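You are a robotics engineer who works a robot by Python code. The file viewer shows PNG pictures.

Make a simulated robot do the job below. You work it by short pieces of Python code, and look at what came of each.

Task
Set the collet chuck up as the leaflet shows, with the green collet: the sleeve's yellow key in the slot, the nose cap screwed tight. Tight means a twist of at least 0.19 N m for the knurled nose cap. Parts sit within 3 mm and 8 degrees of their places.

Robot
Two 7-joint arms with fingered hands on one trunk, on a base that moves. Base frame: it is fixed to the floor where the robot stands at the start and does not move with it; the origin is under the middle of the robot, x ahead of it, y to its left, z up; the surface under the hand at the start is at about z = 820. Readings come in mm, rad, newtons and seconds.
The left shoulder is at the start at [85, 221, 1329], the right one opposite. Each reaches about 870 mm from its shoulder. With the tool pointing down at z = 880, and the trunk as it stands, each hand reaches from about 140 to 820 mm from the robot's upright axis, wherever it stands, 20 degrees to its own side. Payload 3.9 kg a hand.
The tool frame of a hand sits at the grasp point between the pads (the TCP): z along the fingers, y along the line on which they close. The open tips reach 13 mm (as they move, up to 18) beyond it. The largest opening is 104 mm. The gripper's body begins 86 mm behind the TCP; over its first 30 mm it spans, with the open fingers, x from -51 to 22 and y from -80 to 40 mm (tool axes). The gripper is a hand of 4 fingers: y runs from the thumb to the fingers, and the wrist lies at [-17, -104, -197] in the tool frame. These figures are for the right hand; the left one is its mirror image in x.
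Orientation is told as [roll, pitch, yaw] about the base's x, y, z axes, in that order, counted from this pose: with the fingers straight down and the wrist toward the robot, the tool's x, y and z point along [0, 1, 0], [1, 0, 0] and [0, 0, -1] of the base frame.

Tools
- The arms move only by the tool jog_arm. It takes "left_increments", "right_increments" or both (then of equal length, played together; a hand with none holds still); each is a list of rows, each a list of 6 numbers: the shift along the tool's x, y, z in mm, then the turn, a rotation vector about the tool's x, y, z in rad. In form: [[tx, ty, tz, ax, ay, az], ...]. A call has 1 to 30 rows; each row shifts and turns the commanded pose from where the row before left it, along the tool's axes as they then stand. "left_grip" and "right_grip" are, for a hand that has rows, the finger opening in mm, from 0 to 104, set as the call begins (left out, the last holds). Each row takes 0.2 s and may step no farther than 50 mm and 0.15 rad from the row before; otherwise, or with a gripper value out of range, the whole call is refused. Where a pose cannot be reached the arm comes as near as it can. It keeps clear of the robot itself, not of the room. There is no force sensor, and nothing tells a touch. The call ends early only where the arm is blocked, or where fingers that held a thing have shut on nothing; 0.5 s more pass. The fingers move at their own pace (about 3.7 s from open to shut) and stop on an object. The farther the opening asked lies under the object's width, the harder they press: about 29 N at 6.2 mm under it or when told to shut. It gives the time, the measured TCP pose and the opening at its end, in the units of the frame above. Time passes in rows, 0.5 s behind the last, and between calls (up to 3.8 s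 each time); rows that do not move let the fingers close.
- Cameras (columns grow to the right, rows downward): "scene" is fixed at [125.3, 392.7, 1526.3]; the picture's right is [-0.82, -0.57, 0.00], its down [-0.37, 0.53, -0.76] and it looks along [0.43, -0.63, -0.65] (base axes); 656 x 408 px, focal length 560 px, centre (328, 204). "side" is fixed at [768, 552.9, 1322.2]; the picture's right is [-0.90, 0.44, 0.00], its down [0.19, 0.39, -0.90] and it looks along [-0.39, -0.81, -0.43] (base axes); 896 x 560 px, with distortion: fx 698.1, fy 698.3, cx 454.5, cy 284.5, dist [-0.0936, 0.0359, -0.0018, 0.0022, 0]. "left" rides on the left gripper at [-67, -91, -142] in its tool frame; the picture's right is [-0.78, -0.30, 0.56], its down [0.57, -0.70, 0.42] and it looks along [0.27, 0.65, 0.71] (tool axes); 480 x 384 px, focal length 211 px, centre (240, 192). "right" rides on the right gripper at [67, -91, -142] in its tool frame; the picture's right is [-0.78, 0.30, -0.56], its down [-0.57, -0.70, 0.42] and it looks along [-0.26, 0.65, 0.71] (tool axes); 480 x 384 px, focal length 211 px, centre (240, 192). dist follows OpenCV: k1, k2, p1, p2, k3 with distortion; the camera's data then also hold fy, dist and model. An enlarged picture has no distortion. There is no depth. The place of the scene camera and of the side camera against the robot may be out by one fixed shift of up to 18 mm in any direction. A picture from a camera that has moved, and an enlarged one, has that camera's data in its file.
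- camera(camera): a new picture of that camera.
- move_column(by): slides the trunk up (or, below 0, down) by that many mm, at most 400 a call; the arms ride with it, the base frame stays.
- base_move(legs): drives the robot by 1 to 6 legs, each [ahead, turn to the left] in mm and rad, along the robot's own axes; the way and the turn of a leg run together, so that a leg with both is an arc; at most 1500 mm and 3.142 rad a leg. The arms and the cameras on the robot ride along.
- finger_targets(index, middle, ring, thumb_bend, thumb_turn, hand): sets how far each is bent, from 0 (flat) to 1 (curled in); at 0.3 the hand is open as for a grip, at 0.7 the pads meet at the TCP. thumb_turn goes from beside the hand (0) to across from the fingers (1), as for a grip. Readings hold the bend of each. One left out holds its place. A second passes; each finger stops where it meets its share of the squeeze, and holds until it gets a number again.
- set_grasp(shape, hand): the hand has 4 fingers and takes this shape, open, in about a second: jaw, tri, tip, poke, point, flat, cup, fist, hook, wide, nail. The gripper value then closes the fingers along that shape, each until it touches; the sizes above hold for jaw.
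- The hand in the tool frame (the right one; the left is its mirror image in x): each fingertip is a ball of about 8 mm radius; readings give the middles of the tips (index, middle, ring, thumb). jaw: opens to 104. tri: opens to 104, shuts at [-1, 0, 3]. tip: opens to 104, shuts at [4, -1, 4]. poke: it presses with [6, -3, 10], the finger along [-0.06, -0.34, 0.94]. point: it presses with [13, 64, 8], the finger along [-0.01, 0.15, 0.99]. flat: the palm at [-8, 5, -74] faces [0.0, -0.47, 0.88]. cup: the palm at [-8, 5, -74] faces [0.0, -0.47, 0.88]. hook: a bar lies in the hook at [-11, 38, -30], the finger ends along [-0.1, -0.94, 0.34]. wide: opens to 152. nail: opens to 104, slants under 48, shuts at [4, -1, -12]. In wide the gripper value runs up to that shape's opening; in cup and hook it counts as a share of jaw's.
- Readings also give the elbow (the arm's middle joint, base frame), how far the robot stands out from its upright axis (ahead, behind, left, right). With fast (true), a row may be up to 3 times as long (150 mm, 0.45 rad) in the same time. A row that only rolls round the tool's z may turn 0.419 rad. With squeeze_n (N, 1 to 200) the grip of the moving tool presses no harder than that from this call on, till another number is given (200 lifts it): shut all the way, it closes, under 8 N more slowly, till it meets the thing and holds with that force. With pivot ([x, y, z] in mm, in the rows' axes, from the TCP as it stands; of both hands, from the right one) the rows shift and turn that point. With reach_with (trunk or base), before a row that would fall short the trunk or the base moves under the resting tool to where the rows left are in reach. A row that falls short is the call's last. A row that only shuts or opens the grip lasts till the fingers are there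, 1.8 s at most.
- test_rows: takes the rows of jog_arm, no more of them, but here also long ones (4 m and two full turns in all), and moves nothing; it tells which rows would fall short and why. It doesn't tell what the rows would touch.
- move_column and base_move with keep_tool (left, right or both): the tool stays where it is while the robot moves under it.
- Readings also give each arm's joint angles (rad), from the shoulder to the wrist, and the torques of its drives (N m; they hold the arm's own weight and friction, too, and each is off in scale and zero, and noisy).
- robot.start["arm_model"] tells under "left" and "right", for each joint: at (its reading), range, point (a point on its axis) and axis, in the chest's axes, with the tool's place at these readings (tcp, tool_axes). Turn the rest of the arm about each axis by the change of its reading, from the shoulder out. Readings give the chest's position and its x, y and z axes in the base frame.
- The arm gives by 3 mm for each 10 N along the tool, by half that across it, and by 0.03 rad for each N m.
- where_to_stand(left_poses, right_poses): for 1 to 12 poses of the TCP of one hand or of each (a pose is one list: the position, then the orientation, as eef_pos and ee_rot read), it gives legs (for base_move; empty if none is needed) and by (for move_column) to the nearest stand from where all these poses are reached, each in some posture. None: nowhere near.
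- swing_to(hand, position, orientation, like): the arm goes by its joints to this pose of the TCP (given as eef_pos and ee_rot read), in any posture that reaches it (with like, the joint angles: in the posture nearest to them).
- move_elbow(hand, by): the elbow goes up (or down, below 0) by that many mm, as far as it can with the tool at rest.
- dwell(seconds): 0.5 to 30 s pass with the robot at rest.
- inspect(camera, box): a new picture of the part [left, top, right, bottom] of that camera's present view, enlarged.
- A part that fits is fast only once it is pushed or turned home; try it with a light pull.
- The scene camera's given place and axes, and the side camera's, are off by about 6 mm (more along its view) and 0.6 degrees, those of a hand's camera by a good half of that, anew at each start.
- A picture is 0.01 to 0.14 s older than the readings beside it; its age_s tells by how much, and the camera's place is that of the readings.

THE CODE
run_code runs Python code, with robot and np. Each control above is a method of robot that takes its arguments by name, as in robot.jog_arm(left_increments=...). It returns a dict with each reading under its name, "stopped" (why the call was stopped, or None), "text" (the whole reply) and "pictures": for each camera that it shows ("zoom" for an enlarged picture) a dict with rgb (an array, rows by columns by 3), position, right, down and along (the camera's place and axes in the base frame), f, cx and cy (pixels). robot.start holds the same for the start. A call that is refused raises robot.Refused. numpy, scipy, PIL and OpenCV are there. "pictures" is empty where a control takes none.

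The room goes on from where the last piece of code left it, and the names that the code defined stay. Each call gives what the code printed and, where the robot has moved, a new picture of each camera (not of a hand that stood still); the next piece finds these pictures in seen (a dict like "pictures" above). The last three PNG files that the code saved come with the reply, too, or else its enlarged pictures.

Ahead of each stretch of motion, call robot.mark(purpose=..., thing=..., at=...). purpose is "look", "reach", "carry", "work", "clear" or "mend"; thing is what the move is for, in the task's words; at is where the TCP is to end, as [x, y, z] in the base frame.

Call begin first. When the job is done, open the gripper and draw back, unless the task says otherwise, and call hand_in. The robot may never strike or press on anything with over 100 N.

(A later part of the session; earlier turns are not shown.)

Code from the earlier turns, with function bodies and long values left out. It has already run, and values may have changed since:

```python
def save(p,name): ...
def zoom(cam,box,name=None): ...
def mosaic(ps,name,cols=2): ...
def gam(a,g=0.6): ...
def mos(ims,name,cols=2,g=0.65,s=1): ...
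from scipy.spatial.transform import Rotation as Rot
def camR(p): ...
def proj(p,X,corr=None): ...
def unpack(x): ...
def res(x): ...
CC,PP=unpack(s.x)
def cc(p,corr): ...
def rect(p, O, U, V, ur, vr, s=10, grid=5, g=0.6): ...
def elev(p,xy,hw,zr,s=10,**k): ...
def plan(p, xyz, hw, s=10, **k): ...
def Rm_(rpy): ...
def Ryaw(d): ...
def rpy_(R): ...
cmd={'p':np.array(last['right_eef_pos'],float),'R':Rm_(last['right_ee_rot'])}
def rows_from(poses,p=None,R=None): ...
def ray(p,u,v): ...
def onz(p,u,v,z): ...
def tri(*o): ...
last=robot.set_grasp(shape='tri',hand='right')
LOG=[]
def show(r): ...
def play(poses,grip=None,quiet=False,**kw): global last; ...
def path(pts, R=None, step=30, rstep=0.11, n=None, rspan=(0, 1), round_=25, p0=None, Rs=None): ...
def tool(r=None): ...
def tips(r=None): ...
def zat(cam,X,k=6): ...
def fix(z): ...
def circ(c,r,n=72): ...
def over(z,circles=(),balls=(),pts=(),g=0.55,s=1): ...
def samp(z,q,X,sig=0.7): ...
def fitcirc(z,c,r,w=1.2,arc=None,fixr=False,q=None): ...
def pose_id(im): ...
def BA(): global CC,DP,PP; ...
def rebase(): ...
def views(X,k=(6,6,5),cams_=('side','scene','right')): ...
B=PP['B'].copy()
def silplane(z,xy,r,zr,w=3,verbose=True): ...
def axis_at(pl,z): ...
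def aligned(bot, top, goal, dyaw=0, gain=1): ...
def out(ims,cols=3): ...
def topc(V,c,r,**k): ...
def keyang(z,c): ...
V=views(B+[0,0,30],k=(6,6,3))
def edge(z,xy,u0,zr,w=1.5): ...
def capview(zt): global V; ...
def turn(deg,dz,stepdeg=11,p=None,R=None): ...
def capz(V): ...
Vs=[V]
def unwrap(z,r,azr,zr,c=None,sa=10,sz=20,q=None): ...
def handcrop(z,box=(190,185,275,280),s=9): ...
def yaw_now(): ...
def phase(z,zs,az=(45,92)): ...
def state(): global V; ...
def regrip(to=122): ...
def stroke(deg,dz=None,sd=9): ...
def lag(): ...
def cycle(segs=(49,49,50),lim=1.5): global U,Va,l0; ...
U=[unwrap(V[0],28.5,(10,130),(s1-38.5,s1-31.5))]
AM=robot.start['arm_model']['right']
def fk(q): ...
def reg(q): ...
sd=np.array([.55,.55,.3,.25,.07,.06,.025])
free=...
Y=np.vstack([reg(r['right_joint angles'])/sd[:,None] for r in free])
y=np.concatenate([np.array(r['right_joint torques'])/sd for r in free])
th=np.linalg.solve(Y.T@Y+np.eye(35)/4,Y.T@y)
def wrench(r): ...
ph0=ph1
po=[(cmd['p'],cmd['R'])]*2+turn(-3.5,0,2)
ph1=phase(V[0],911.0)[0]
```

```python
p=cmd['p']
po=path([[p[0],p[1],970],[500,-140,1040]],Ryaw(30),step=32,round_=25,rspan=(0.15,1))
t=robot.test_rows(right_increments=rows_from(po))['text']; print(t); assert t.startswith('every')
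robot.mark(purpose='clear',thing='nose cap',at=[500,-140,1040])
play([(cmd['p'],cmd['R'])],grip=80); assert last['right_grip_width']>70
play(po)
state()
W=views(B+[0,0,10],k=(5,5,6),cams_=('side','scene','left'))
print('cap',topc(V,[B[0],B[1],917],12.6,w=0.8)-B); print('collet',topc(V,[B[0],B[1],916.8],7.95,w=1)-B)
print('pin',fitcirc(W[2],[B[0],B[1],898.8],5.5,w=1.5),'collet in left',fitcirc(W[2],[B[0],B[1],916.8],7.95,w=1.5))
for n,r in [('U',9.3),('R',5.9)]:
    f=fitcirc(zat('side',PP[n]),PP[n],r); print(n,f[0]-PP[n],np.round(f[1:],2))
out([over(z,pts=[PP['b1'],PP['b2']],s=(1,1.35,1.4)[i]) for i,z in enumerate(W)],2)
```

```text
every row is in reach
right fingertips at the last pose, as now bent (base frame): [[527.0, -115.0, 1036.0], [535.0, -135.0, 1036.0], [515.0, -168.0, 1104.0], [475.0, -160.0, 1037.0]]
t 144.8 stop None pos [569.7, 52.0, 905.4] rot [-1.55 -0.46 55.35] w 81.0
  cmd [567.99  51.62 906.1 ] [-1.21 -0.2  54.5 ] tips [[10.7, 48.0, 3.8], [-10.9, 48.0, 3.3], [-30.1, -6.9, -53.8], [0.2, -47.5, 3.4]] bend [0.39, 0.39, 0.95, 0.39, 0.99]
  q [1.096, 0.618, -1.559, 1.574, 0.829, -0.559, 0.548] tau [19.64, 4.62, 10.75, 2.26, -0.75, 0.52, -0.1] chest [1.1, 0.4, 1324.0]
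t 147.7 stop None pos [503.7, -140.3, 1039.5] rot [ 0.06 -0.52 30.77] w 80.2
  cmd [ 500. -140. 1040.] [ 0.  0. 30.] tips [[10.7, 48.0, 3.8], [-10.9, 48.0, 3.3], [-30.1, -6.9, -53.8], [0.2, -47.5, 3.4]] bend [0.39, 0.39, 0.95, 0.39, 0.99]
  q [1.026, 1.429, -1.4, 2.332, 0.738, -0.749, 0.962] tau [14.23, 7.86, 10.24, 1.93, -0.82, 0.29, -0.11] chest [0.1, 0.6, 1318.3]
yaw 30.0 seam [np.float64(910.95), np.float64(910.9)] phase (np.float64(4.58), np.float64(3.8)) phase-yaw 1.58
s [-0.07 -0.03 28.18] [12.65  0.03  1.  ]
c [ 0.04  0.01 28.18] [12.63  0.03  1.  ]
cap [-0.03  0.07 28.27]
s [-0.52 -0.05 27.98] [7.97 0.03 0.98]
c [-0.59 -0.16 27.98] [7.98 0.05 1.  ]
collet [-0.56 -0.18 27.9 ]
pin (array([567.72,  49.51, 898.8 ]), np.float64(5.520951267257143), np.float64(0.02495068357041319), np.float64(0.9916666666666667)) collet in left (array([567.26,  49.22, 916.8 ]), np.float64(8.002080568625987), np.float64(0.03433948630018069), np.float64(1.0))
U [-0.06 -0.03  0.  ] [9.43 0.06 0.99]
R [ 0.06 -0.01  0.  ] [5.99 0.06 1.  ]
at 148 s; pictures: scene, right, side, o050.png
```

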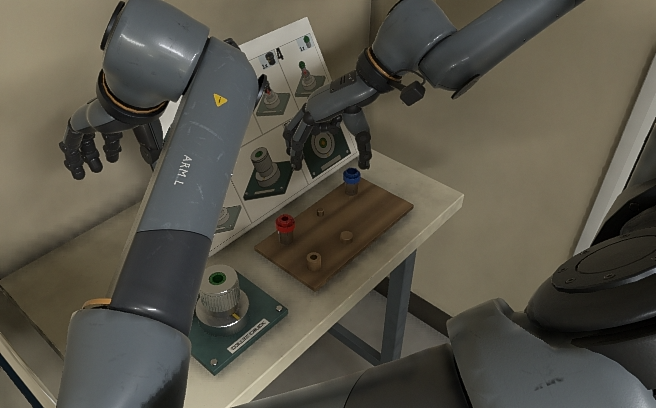

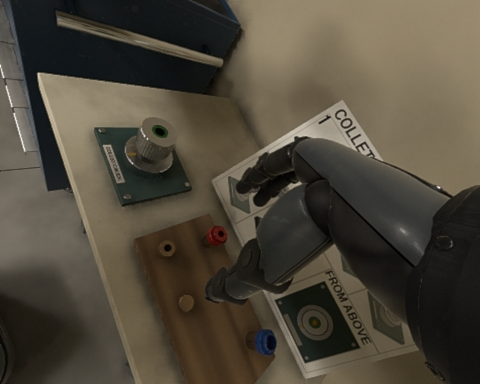

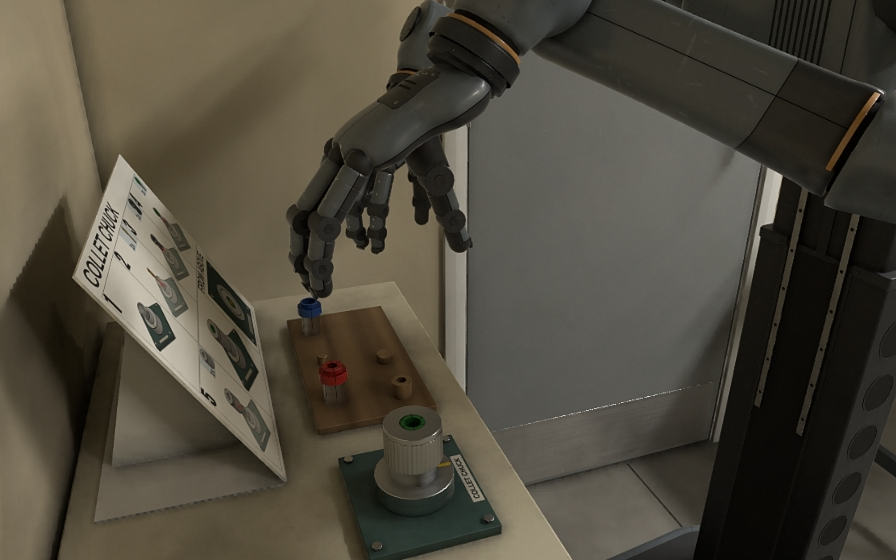

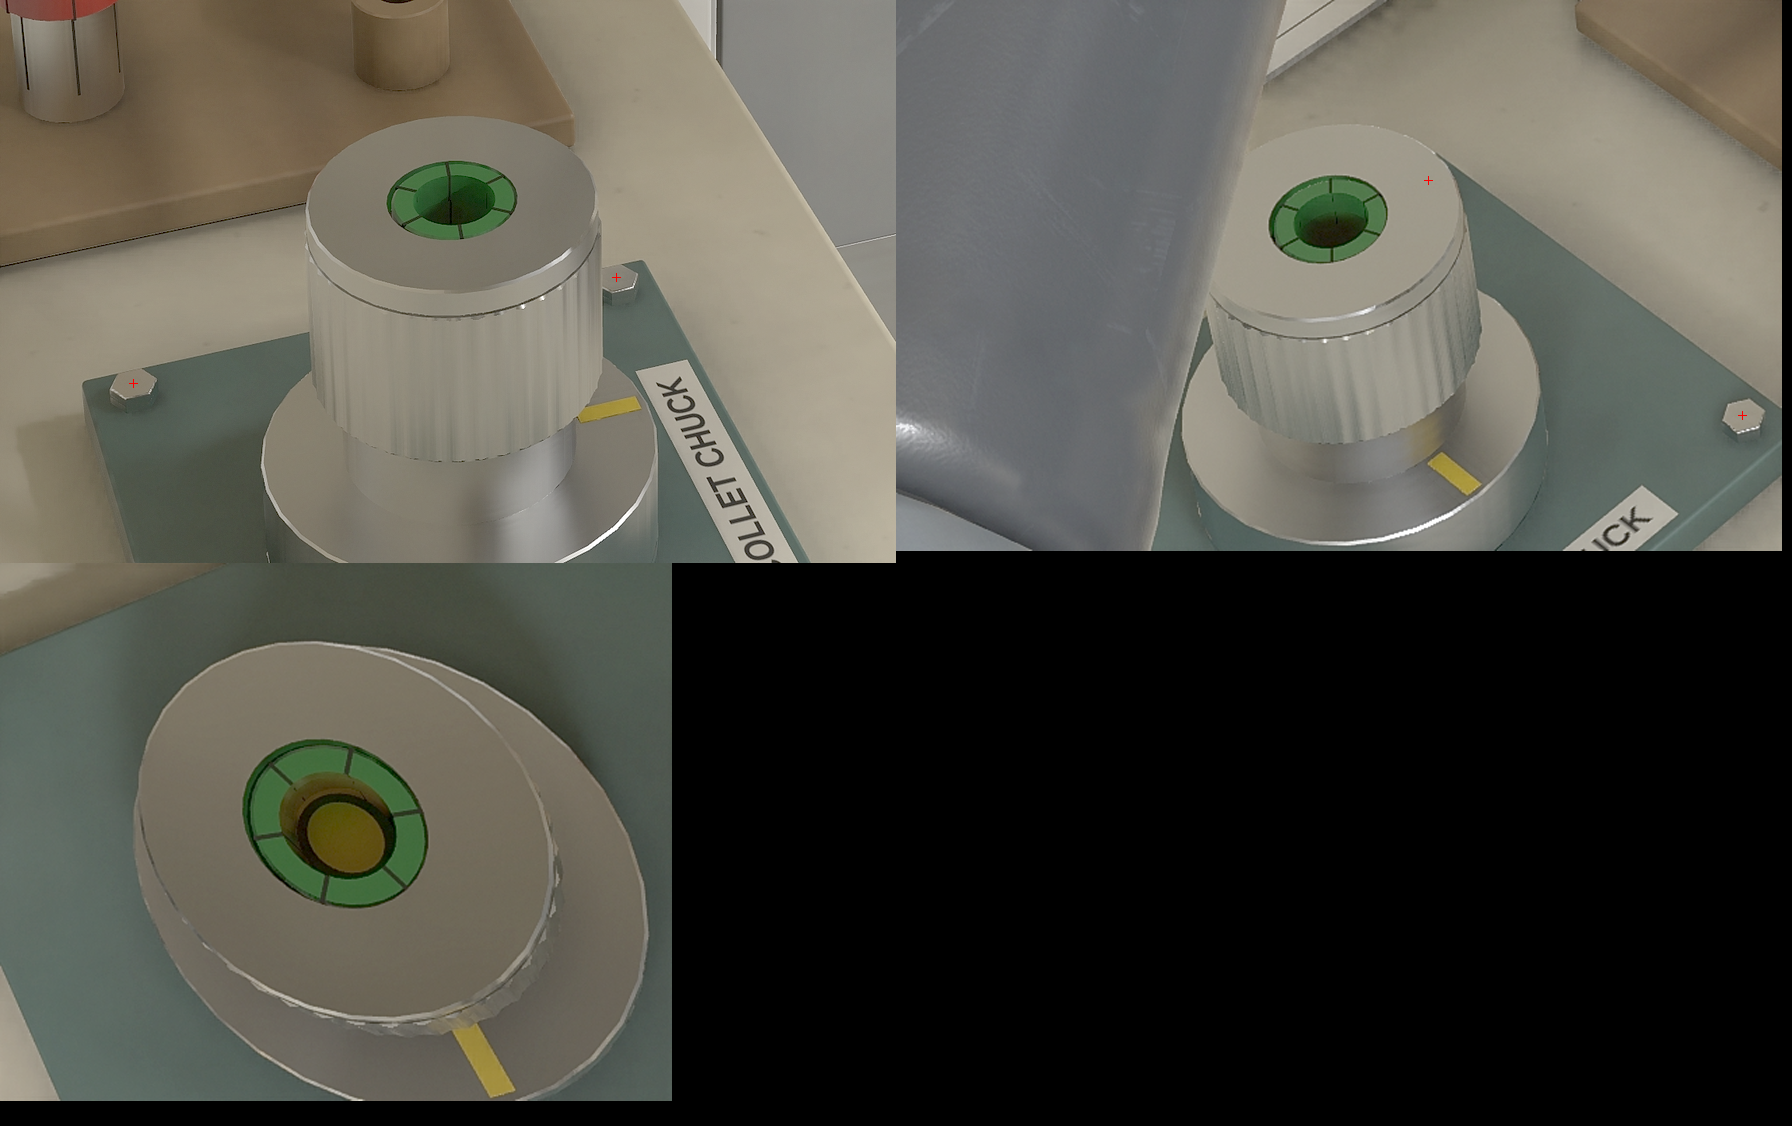

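Request:
hand_in()

```text
Handed in.
```

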